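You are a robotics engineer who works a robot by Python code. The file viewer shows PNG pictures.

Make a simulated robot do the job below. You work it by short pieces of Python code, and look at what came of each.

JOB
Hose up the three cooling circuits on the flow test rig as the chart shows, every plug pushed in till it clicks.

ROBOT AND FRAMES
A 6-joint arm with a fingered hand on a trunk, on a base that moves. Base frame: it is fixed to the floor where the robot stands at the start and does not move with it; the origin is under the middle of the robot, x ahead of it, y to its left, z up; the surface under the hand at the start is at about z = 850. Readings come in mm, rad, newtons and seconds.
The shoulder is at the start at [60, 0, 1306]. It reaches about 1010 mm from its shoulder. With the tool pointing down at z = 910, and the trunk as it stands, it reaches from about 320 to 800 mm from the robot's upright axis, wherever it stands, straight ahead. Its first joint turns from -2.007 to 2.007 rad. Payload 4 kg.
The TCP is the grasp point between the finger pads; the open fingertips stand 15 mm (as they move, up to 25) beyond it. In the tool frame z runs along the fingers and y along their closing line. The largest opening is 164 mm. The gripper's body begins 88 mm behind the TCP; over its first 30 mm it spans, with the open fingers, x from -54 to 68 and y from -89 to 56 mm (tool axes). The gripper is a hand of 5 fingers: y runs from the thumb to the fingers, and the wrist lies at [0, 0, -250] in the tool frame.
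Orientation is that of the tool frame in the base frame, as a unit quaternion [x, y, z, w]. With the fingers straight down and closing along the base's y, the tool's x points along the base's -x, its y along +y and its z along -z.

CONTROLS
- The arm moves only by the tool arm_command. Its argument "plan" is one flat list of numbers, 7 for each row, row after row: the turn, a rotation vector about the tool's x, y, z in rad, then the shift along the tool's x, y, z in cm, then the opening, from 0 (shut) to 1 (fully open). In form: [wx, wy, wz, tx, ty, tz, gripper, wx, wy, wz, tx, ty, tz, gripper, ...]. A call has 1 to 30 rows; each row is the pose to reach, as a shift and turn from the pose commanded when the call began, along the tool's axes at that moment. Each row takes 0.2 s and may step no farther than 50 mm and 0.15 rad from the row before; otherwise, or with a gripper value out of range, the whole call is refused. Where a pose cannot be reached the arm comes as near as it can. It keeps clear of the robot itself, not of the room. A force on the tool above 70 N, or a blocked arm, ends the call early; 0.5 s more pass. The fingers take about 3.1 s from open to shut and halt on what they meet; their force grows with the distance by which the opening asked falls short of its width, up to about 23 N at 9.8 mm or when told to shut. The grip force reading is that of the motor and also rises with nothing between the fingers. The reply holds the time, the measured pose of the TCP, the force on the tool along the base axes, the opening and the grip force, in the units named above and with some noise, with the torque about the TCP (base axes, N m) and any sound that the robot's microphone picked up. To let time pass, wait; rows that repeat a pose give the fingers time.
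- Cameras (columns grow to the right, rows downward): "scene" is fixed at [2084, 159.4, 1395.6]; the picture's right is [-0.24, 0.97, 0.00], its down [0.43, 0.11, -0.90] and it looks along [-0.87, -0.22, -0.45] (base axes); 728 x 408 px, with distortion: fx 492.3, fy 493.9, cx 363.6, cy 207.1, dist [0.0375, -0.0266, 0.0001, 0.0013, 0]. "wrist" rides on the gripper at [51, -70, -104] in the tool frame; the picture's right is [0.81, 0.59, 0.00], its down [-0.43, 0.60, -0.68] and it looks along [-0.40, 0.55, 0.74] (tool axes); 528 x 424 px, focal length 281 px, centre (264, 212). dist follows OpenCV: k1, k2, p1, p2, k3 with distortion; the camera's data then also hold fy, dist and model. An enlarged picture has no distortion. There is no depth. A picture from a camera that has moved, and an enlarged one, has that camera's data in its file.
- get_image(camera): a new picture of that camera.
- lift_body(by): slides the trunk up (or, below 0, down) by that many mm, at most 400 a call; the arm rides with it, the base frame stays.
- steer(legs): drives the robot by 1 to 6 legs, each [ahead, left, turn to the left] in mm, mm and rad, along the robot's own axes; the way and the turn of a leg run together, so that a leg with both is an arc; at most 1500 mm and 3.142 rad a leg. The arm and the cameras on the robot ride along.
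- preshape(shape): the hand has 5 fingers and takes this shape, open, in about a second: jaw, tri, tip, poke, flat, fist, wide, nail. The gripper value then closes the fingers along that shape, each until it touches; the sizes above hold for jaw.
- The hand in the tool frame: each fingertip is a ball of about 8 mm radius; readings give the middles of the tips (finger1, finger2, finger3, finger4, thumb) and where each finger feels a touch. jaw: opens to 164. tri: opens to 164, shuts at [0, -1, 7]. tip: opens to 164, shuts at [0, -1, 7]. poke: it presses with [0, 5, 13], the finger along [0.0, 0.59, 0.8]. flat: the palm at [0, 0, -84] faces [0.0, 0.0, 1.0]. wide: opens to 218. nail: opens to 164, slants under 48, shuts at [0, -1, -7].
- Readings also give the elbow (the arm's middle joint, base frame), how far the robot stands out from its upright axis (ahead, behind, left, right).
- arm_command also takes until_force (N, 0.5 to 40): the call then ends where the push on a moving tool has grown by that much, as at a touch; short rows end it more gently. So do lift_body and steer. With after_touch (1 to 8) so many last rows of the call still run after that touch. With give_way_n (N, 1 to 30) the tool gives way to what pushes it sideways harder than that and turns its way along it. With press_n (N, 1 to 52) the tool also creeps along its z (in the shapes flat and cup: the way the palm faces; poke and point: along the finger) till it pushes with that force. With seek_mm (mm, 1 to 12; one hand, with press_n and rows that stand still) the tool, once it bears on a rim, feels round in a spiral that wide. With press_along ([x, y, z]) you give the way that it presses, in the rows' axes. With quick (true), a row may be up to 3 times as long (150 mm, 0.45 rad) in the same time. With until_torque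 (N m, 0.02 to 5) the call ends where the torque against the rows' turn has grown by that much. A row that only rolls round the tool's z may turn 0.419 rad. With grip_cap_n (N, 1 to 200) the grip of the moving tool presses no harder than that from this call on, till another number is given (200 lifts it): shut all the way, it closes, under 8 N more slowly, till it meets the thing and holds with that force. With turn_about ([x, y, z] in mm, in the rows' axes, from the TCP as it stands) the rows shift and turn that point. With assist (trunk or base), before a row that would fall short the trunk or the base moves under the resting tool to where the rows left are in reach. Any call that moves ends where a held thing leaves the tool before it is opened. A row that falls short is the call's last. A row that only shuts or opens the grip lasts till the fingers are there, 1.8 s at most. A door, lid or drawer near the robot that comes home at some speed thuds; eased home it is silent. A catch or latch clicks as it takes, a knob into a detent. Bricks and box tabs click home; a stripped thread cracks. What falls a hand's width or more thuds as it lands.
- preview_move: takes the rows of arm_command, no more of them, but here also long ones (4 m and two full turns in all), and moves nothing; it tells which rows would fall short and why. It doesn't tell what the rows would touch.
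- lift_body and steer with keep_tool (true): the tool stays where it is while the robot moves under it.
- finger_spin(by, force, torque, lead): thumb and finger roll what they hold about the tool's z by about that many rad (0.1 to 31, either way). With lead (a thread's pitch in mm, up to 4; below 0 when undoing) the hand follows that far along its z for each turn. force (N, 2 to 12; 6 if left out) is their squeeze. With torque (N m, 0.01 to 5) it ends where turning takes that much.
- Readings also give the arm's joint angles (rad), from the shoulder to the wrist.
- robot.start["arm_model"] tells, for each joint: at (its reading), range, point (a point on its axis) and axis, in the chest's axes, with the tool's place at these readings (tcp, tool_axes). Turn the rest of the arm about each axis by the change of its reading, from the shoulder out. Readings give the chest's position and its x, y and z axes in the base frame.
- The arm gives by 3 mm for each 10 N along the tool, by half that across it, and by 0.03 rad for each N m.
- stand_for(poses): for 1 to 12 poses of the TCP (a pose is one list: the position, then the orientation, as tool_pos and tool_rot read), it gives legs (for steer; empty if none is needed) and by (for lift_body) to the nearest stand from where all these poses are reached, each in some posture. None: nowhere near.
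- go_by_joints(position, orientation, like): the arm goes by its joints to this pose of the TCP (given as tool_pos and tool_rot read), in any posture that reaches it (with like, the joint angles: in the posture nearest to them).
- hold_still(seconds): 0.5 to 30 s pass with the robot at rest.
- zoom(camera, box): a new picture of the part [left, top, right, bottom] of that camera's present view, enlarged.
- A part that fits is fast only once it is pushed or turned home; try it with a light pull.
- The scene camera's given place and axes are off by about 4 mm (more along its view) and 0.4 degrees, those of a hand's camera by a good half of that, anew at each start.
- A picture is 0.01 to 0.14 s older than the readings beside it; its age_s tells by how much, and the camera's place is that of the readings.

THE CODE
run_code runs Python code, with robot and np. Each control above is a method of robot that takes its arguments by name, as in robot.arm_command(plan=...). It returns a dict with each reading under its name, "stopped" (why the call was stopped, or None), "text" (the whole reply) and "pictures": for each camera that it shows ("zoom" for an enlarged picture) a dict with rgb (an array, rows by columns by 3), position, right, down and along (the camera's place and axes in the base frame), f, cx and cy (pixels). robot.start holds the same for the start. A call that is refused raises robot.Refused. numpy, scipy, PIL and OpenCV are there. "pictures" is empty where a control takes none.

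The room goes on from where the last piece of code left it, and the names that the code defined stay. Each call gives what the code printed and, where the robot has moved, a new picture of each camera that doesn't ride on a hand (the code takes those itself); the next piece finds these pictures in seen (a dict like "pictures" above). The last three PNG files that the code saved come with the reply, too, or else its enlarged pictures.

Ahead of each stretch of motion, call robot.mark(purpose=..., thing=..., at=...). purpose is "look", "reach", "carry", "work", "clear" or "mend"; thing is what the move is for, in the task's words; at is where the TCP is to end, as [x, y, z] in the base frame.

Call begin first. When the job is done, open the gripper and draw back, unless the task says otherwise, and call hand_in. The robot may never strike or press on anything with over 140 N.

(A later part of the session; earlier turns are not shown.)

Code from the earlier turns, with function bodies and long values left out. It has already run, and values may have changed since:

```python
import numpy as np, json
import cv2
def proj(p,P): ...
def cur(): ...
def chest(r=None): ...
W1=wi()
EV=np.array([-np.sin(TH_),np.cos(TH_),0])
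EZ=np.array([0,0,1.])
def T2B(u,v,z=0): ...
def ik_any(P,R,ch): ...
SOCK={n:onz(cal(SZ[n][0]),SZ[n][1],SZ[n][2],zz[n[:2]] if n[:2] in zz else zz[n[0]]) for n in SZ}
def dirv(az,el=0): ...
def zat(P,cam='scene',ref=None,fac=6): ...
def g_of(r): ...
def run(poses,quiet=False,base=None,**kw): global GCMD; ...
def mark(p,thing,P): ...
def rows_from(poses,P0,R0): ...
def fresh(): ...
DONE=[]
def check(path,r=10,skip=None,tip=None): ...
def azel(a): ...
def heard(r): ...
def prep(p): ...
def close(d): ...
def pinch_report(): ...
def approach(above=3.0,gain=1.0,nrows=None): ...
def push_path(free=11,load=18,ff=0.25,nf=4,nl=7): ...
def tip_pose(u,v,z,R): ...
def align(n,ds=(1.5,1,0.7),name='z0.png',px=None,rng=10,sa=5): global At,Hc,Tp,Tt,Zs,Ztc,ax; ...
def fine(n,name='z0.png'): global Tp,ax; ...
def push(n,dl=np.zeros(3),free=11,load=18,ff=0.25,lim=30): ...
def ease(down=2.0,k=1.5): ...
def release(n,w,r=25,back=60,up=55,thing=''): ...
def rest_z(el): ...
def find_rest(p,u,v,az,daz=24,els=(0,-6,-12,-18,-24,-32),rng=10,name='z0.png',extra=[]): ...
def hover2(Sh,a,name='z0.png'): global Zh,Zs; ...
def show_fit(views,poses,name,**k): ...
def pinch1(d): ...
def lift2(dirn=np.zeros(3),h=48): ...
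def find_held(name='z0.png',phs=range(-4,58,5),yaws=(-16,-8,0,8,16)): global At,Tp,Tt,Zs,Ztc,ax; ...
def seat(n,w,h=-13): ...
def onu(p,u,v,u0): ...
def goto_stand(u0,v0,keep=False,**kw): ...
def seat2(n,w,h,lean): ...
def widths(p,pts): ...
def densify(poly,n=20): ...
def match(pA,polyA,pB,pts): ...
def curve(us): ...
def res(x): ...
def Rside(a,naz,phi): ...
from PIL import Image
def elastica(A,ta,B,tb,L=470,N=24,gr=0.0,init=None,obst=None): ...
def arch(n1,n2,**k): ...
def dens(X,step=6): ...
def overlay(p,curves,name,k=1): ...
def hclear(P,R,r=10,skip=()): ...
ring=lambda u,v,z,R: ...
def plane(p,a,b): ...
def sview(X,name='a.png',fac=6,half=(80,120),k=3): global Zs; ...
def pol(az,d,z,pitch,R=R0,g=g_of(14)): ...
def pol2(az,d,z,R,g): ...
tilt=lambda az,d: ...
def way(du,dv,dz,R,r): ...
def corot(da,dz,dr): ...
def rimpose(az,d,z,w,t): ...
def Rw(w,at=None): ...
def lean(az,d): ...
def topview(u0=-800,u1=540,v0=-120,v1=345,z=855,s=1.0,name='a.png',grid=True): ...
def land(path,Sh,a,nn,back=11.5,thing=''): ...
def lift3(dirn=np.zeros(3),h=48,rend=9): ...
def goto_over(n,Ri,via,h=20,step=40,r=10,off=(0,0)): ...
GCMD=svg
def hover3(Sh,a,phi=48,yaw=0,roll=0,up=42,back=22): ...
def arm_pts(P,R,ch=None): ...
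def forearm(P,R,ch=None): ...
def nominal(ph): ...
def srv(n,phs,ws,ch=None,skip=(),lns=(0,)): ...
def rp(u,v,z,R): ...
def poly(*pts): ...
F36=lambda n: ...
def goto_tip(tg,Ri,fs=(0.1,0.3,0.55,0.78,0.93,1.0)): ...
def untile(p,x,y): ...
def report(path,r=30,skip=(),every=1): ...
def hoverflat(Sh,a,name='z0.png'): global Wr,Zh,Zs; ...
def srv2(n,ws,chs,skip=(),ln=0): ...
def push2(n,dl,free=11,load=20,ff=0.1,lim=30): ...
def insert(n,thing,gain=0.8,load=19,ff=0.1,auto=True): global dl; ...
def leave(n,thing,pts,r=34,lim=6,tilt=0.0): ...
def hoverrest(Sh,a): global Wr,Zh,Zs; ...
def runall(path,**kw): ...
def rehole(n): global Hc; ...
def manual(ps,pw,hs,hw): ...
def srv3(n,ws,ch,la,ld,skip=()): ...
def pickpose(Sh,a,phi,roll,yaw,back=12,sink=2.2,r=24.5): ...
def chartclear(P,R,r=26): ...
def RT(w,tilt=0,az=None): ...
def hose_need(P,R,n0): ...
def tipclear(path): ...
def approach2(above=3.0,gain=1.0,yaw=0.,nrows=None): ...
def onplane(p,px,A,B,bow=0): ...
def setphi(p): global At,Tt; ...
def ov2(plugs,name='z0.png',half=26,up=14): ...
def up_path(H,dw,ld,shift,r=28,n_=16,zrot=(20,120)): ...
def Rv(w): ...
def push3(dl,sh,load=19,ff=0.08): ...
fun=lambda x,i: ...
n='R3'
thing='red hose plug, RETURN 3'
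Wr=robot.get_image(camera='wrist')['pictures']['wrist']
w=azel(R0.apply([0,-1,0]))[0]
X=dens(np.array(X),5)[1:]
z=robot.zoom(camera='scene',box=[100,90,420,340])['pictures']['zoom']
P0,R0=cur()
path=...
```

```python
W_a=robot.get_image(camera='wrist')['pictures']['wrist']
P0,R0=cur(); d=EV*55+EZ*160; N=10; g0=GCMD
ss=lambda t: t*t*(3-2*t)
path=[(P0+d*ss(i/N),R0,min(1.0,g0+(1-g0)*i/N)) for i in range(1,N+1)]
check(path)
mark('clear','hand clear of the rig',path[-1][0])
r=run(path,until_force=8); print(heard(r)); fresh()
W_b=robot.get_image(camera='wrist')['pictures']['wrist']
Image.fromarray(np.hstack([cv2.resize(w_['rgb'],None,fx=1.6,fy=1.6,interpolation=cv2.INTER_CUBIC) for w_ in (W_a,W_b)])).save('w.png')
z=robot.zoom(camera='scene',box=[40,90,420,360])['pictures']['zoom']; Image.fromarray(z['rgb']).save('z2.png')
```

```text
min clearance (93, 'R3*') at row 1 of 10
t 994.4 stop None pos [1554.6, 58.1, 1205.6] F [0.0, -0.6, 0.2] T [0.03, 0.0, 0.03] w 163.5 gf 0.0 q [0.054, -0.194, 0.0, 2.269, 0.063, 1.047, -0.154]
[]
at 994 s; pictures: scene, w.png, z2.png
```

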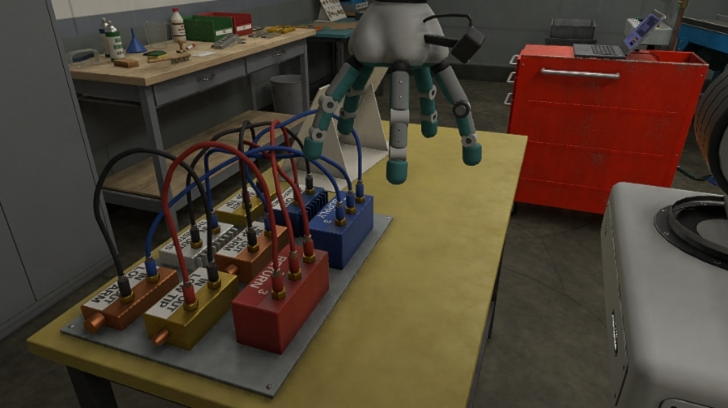

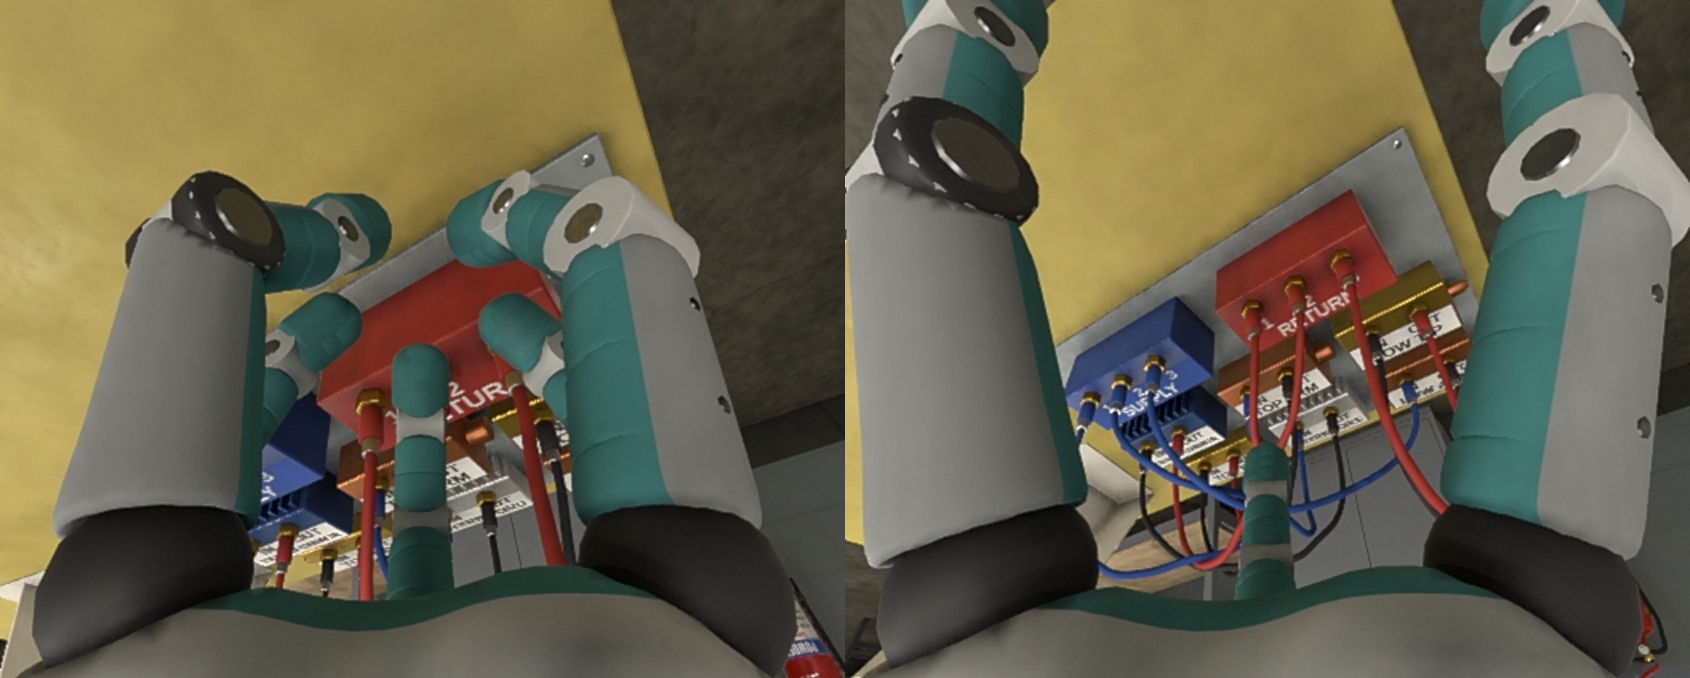

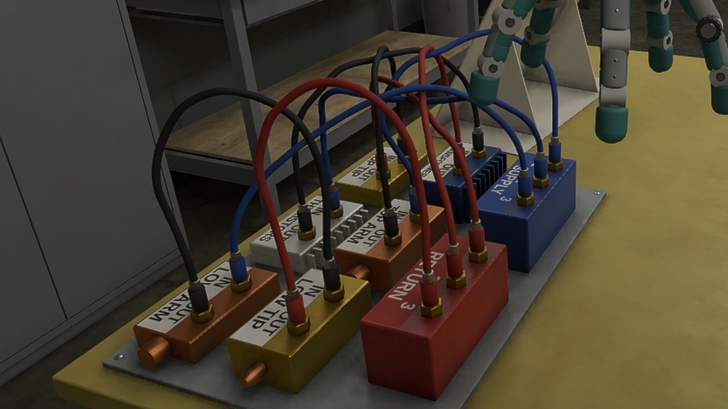

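```python
keys=['S1','TAi','TAo','TTi','TTo','R1','S2','THi','THo','TRi','TRo','R2','S3','LAi','LAo','LTi','LTo','R3']
def tile(p,X,lab,half=30,size=260,rot=False):
    c=proj(p,X); sc=p['f']/((X-p['position'])@p['along']); h=half*sc; k=size/(2*h)
    im=cv2.warpAffine(p['rgb'],np.array([[k,0,(h-c[0])*k],[0,k,(h-c[1])*k]]),(size,size),flags=cv2.INTER_CUBIC)
    im=(255*(im/255.)**0.65).astype(np.uint8)
    if rot: im=im[::-1,::-1].copy()
    cv2.putText(im,lab,(4,20),cv2.FONT_HERSHEY_SIMPLEX,0.7,(255,255,255),2); return im
print({k:np.round(SOCK[k]) for k in keys[:2]})
def SB(k):
    X=np.array(SOCK[k],float)
    return X if X[0]>1000 else T2B(X)
T1=[];T2=[]
for k in keys:
    X=SB(k)+8*EZ
    T1.append(tile(zat(X),X,k))
    try: T2.append(tile(zat(X,'wrist',W_b,fac=6),X,k,rot=True))
    except Exception as e:
        print(k,e); T2.append(np.zeros((260,260,3),np.uint8))
Image.fromarray(np.vstack([np.hstack(T1[i:i+6]) for i in (0,6,12)])).save('z1.png')
Image.fromarray(np.vstack([np.hstack(T2[i:i+6]) for i in (0,6,12)])).save('z2.png')
```

```text
{'S1': array([1182.,  -77.,  948.]), 'TAi': array([1312., -226.,  918.])}
at 994 s; pictures: z1.png, z2.png
```

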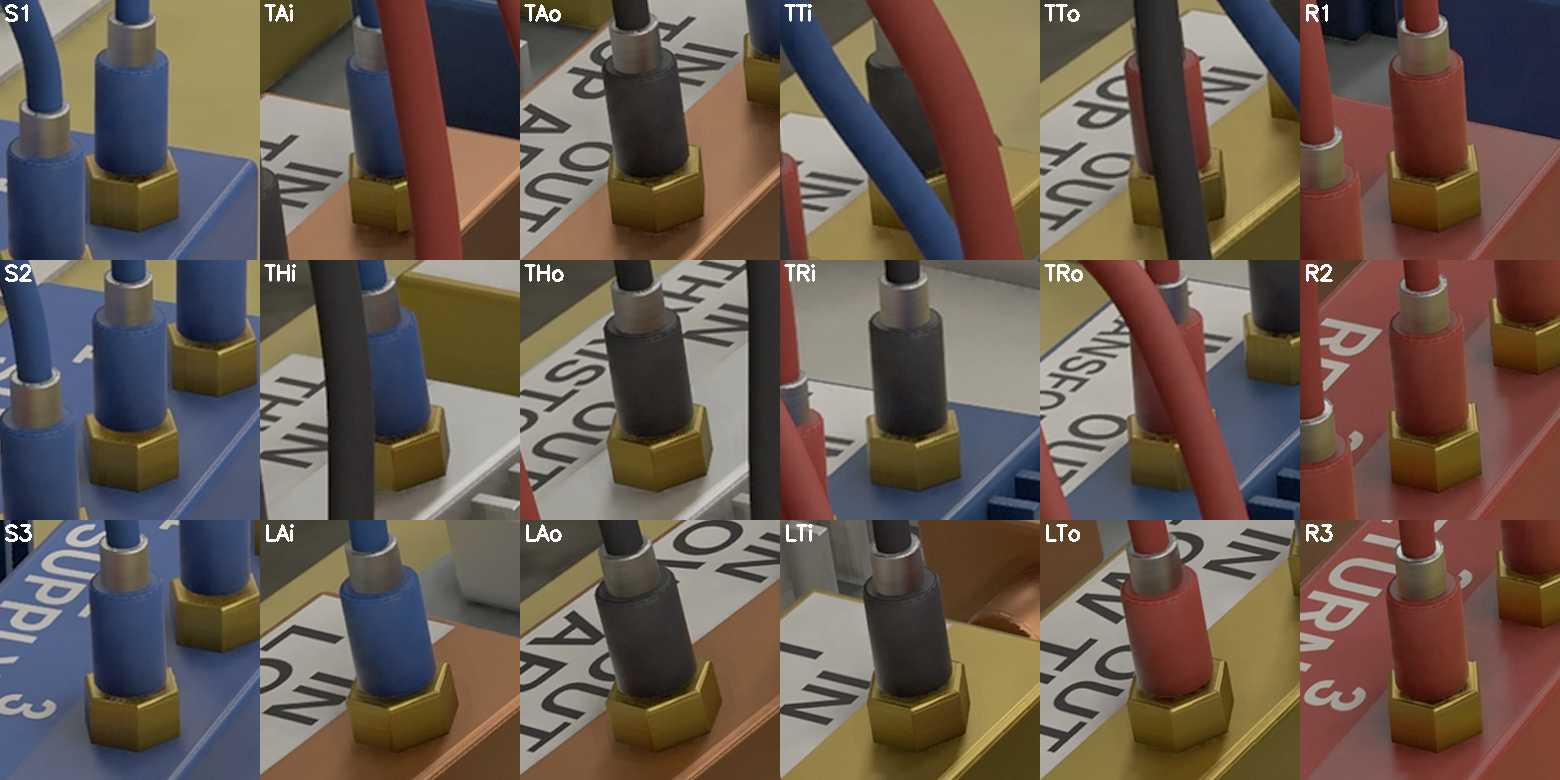

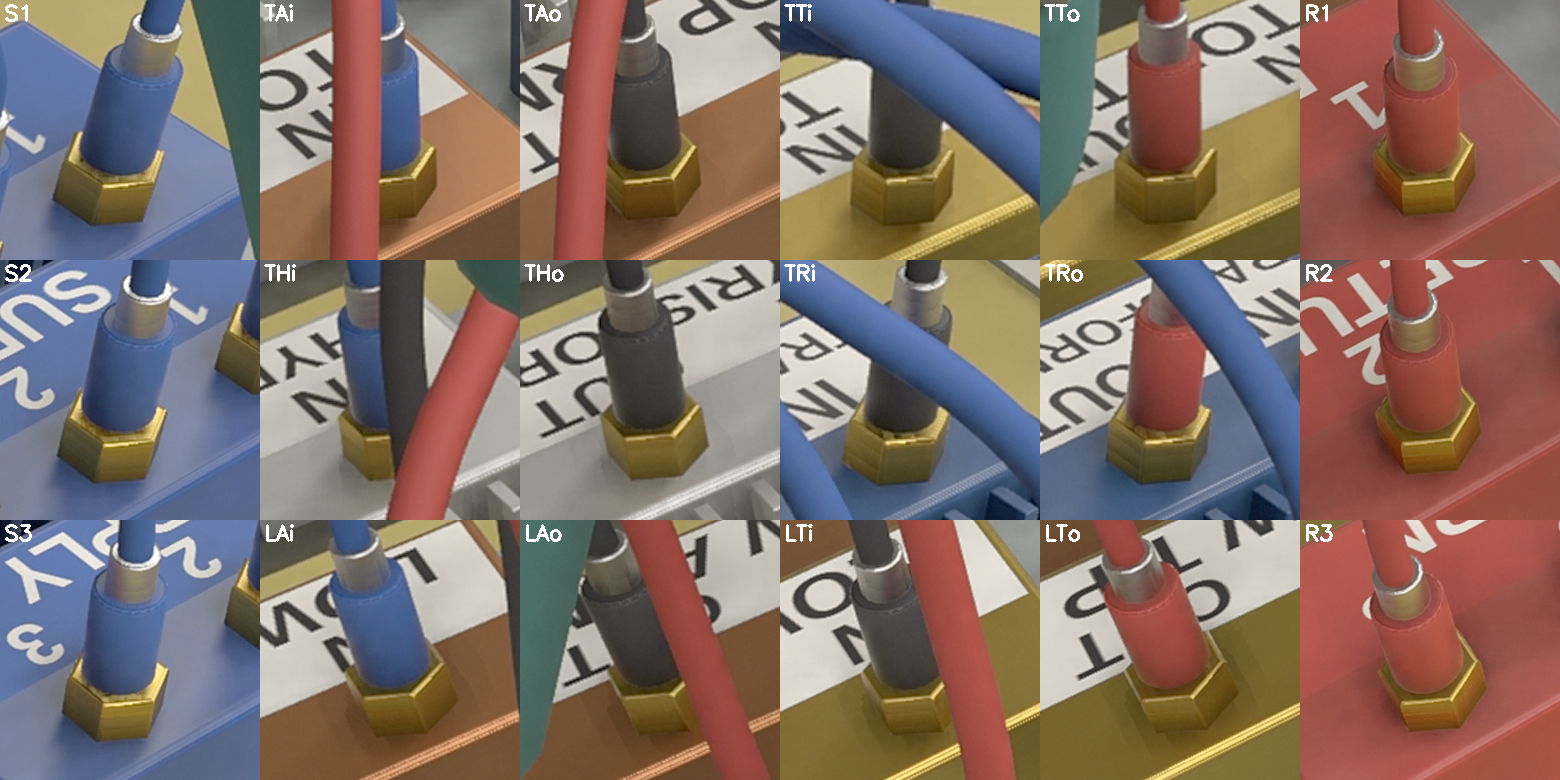

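```python
import os,glob
print(sorted(glob.glob('*.png')))
now=robot.get_image(camera='scene')['pictures']['scene']['rgb']
st=robot.start['pictures']['scene']['rgb']
Image.fromarray(np.vstack([cv2.resize(a,None,fx=1.6,fy=1.6,interpolation=cv2.INTER_CUBIC) for a in (st,now)])).save('cmp.png')
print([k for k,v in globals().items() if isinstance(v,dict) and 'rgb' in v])
```

```text
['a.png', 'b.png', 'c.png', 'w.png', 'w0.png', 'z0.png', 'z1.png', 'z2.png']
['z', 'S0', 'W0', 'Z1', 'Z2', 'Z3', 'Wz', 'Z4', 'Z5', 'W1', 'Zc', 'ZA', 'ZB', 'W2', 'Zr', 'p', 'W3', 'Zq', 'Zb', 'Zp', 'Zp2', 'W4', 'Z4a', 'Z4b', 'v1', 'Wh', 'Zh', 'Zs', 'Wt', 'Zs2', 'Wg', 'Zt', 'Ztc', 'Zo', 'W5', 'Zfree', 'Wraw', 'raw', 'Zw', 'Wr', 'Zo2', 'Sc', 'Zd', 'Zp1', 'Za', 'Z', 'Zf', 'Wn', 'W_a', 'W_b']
at 994 s; pictures: cmp.png
```

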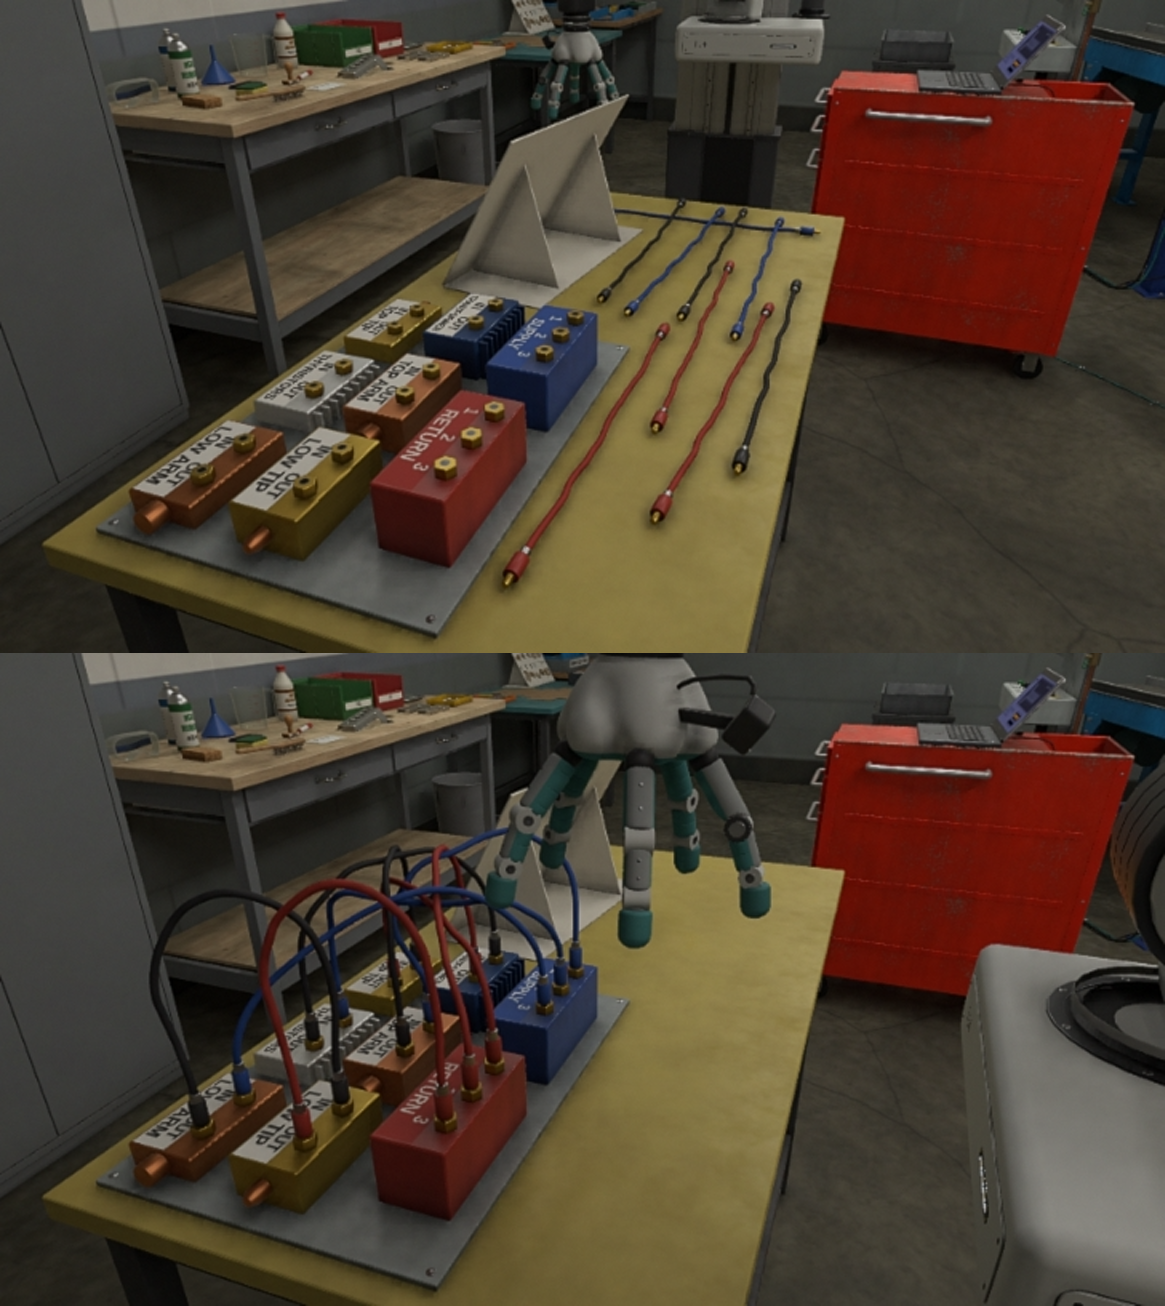

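```python
ims=[cv2.resize(globals()[k]['rgb'],(528,424)) for k in ['W0','Wz','W1','Zc','ZA','ZB']]
Image.fromarray(np.vstack([np.hstack(ims[:3]),np.hstack(ims[3:])])).save('cmp.png')
```

```text
at 994 s; pictures: cmp.png
```

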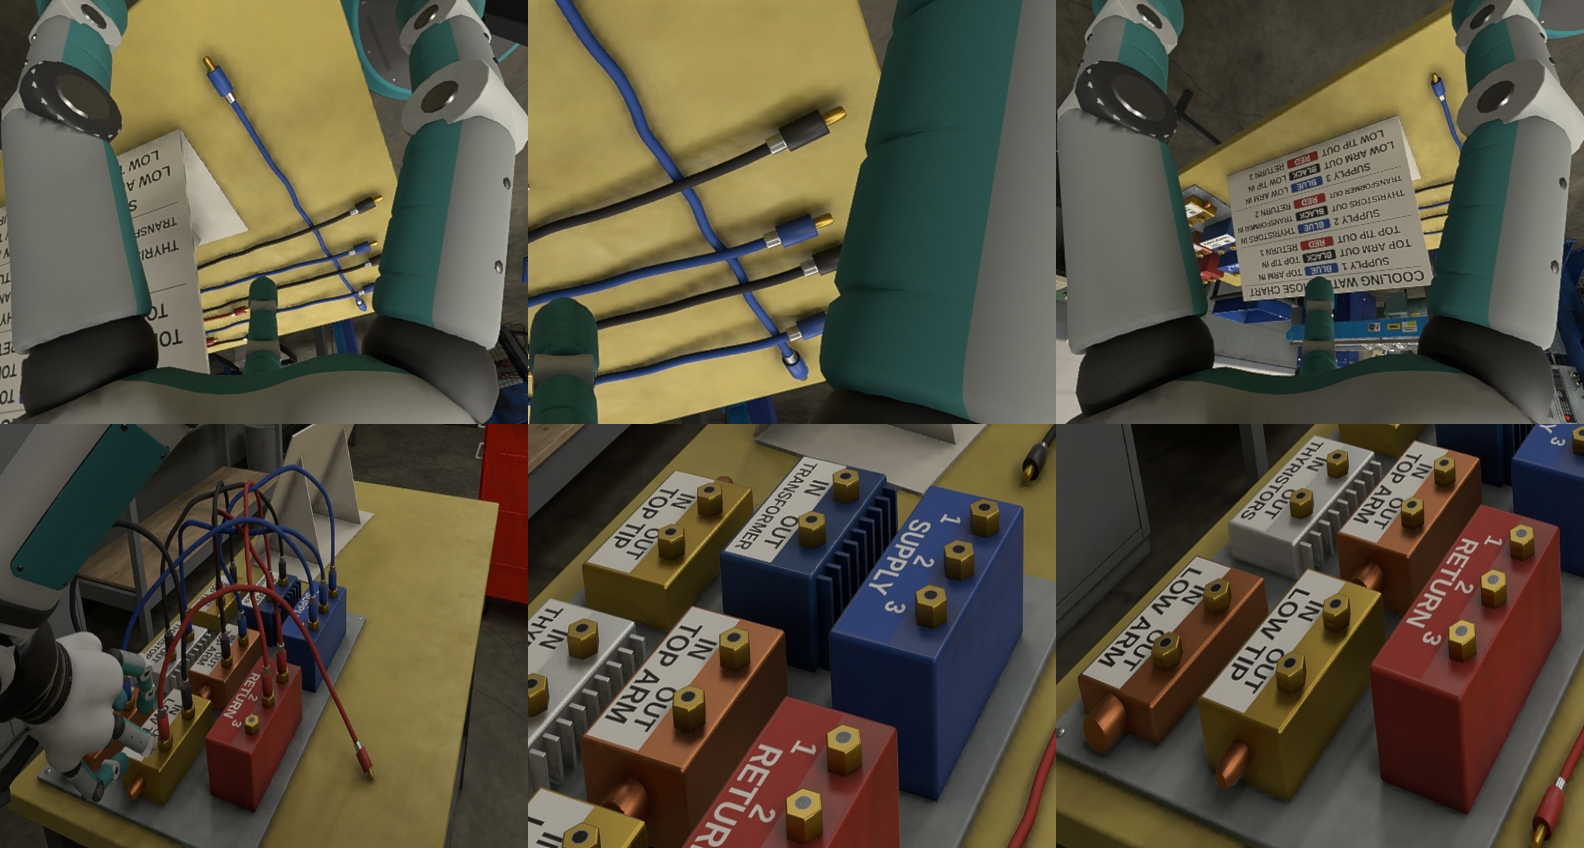

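```python
im=W1['rgb'][100:320,160:390][::-1,::-1]
Image.fromarray(cv2.resize(im,None,fx=4,fy=4,interpolation=cv2.INTER_CUBIC)).save('cmp.png')
z=robot.zoom(camera='scene',box=[140,100,390,260])['pictures']['zoom']; Image.fromarray((255*(z['rgb']/255.)**0.7).astype(np.uint8)).save('z1.png')
r=robot.hold_still(seconds=2); print(r['text'][:400])
```

```text
time: 996.4
tool_pos: [1554.6, 58.1, 1205.6]
tool_rot: [0.999, -0.026, 0.025, 0.014]
force: [0.5, 0.6, 0.2]
mean force: [-0.05, 0.4, -0.03]
torque: [0.01, 0.01, 0.01]
width: 163.5
gripper_force: 0.1
shape: jaw
fingertips: [[86.5, -28.5, 5.9], [52.9, 73.0, 6.9], [-53.6, 73.0, 6.9], [-85.5, -27.9, 6.3], [-0.1, -90.2, 6.9]]
joint angles: [0.054, -0.194, 0.0, 2.269, 0.063, 1.045, -0.154]
elbow: [1605.
at 996 s; pictures: scene, cmp.png, z1.png
```

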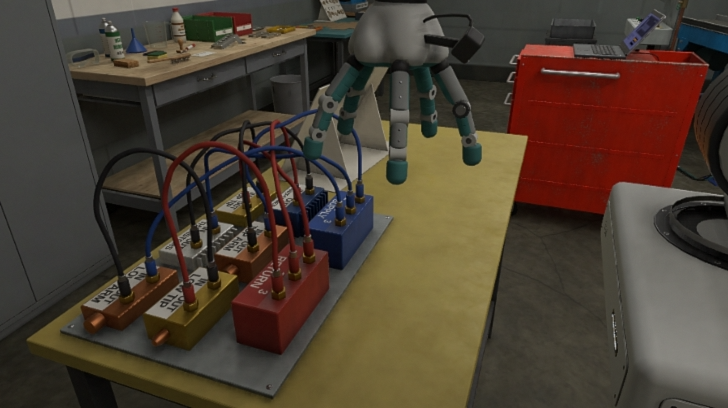

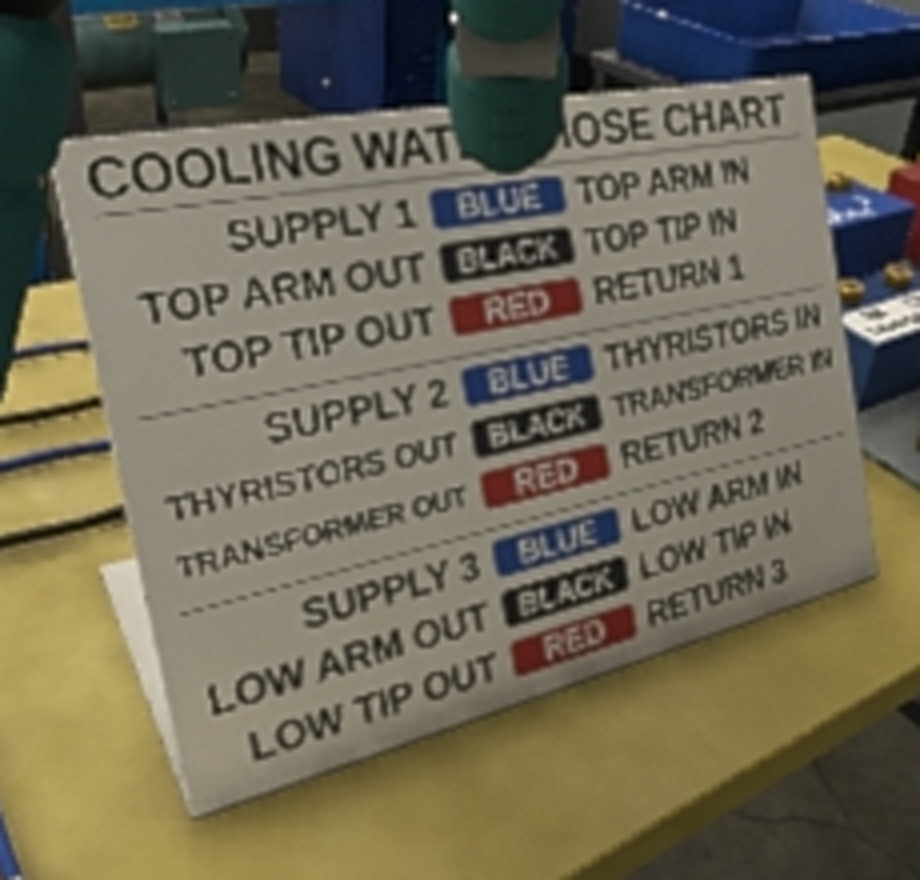

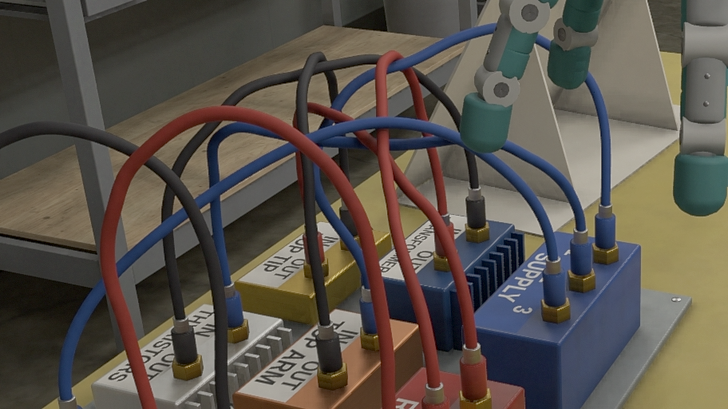

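Request:
hand_in()

```text
Handed in.
```

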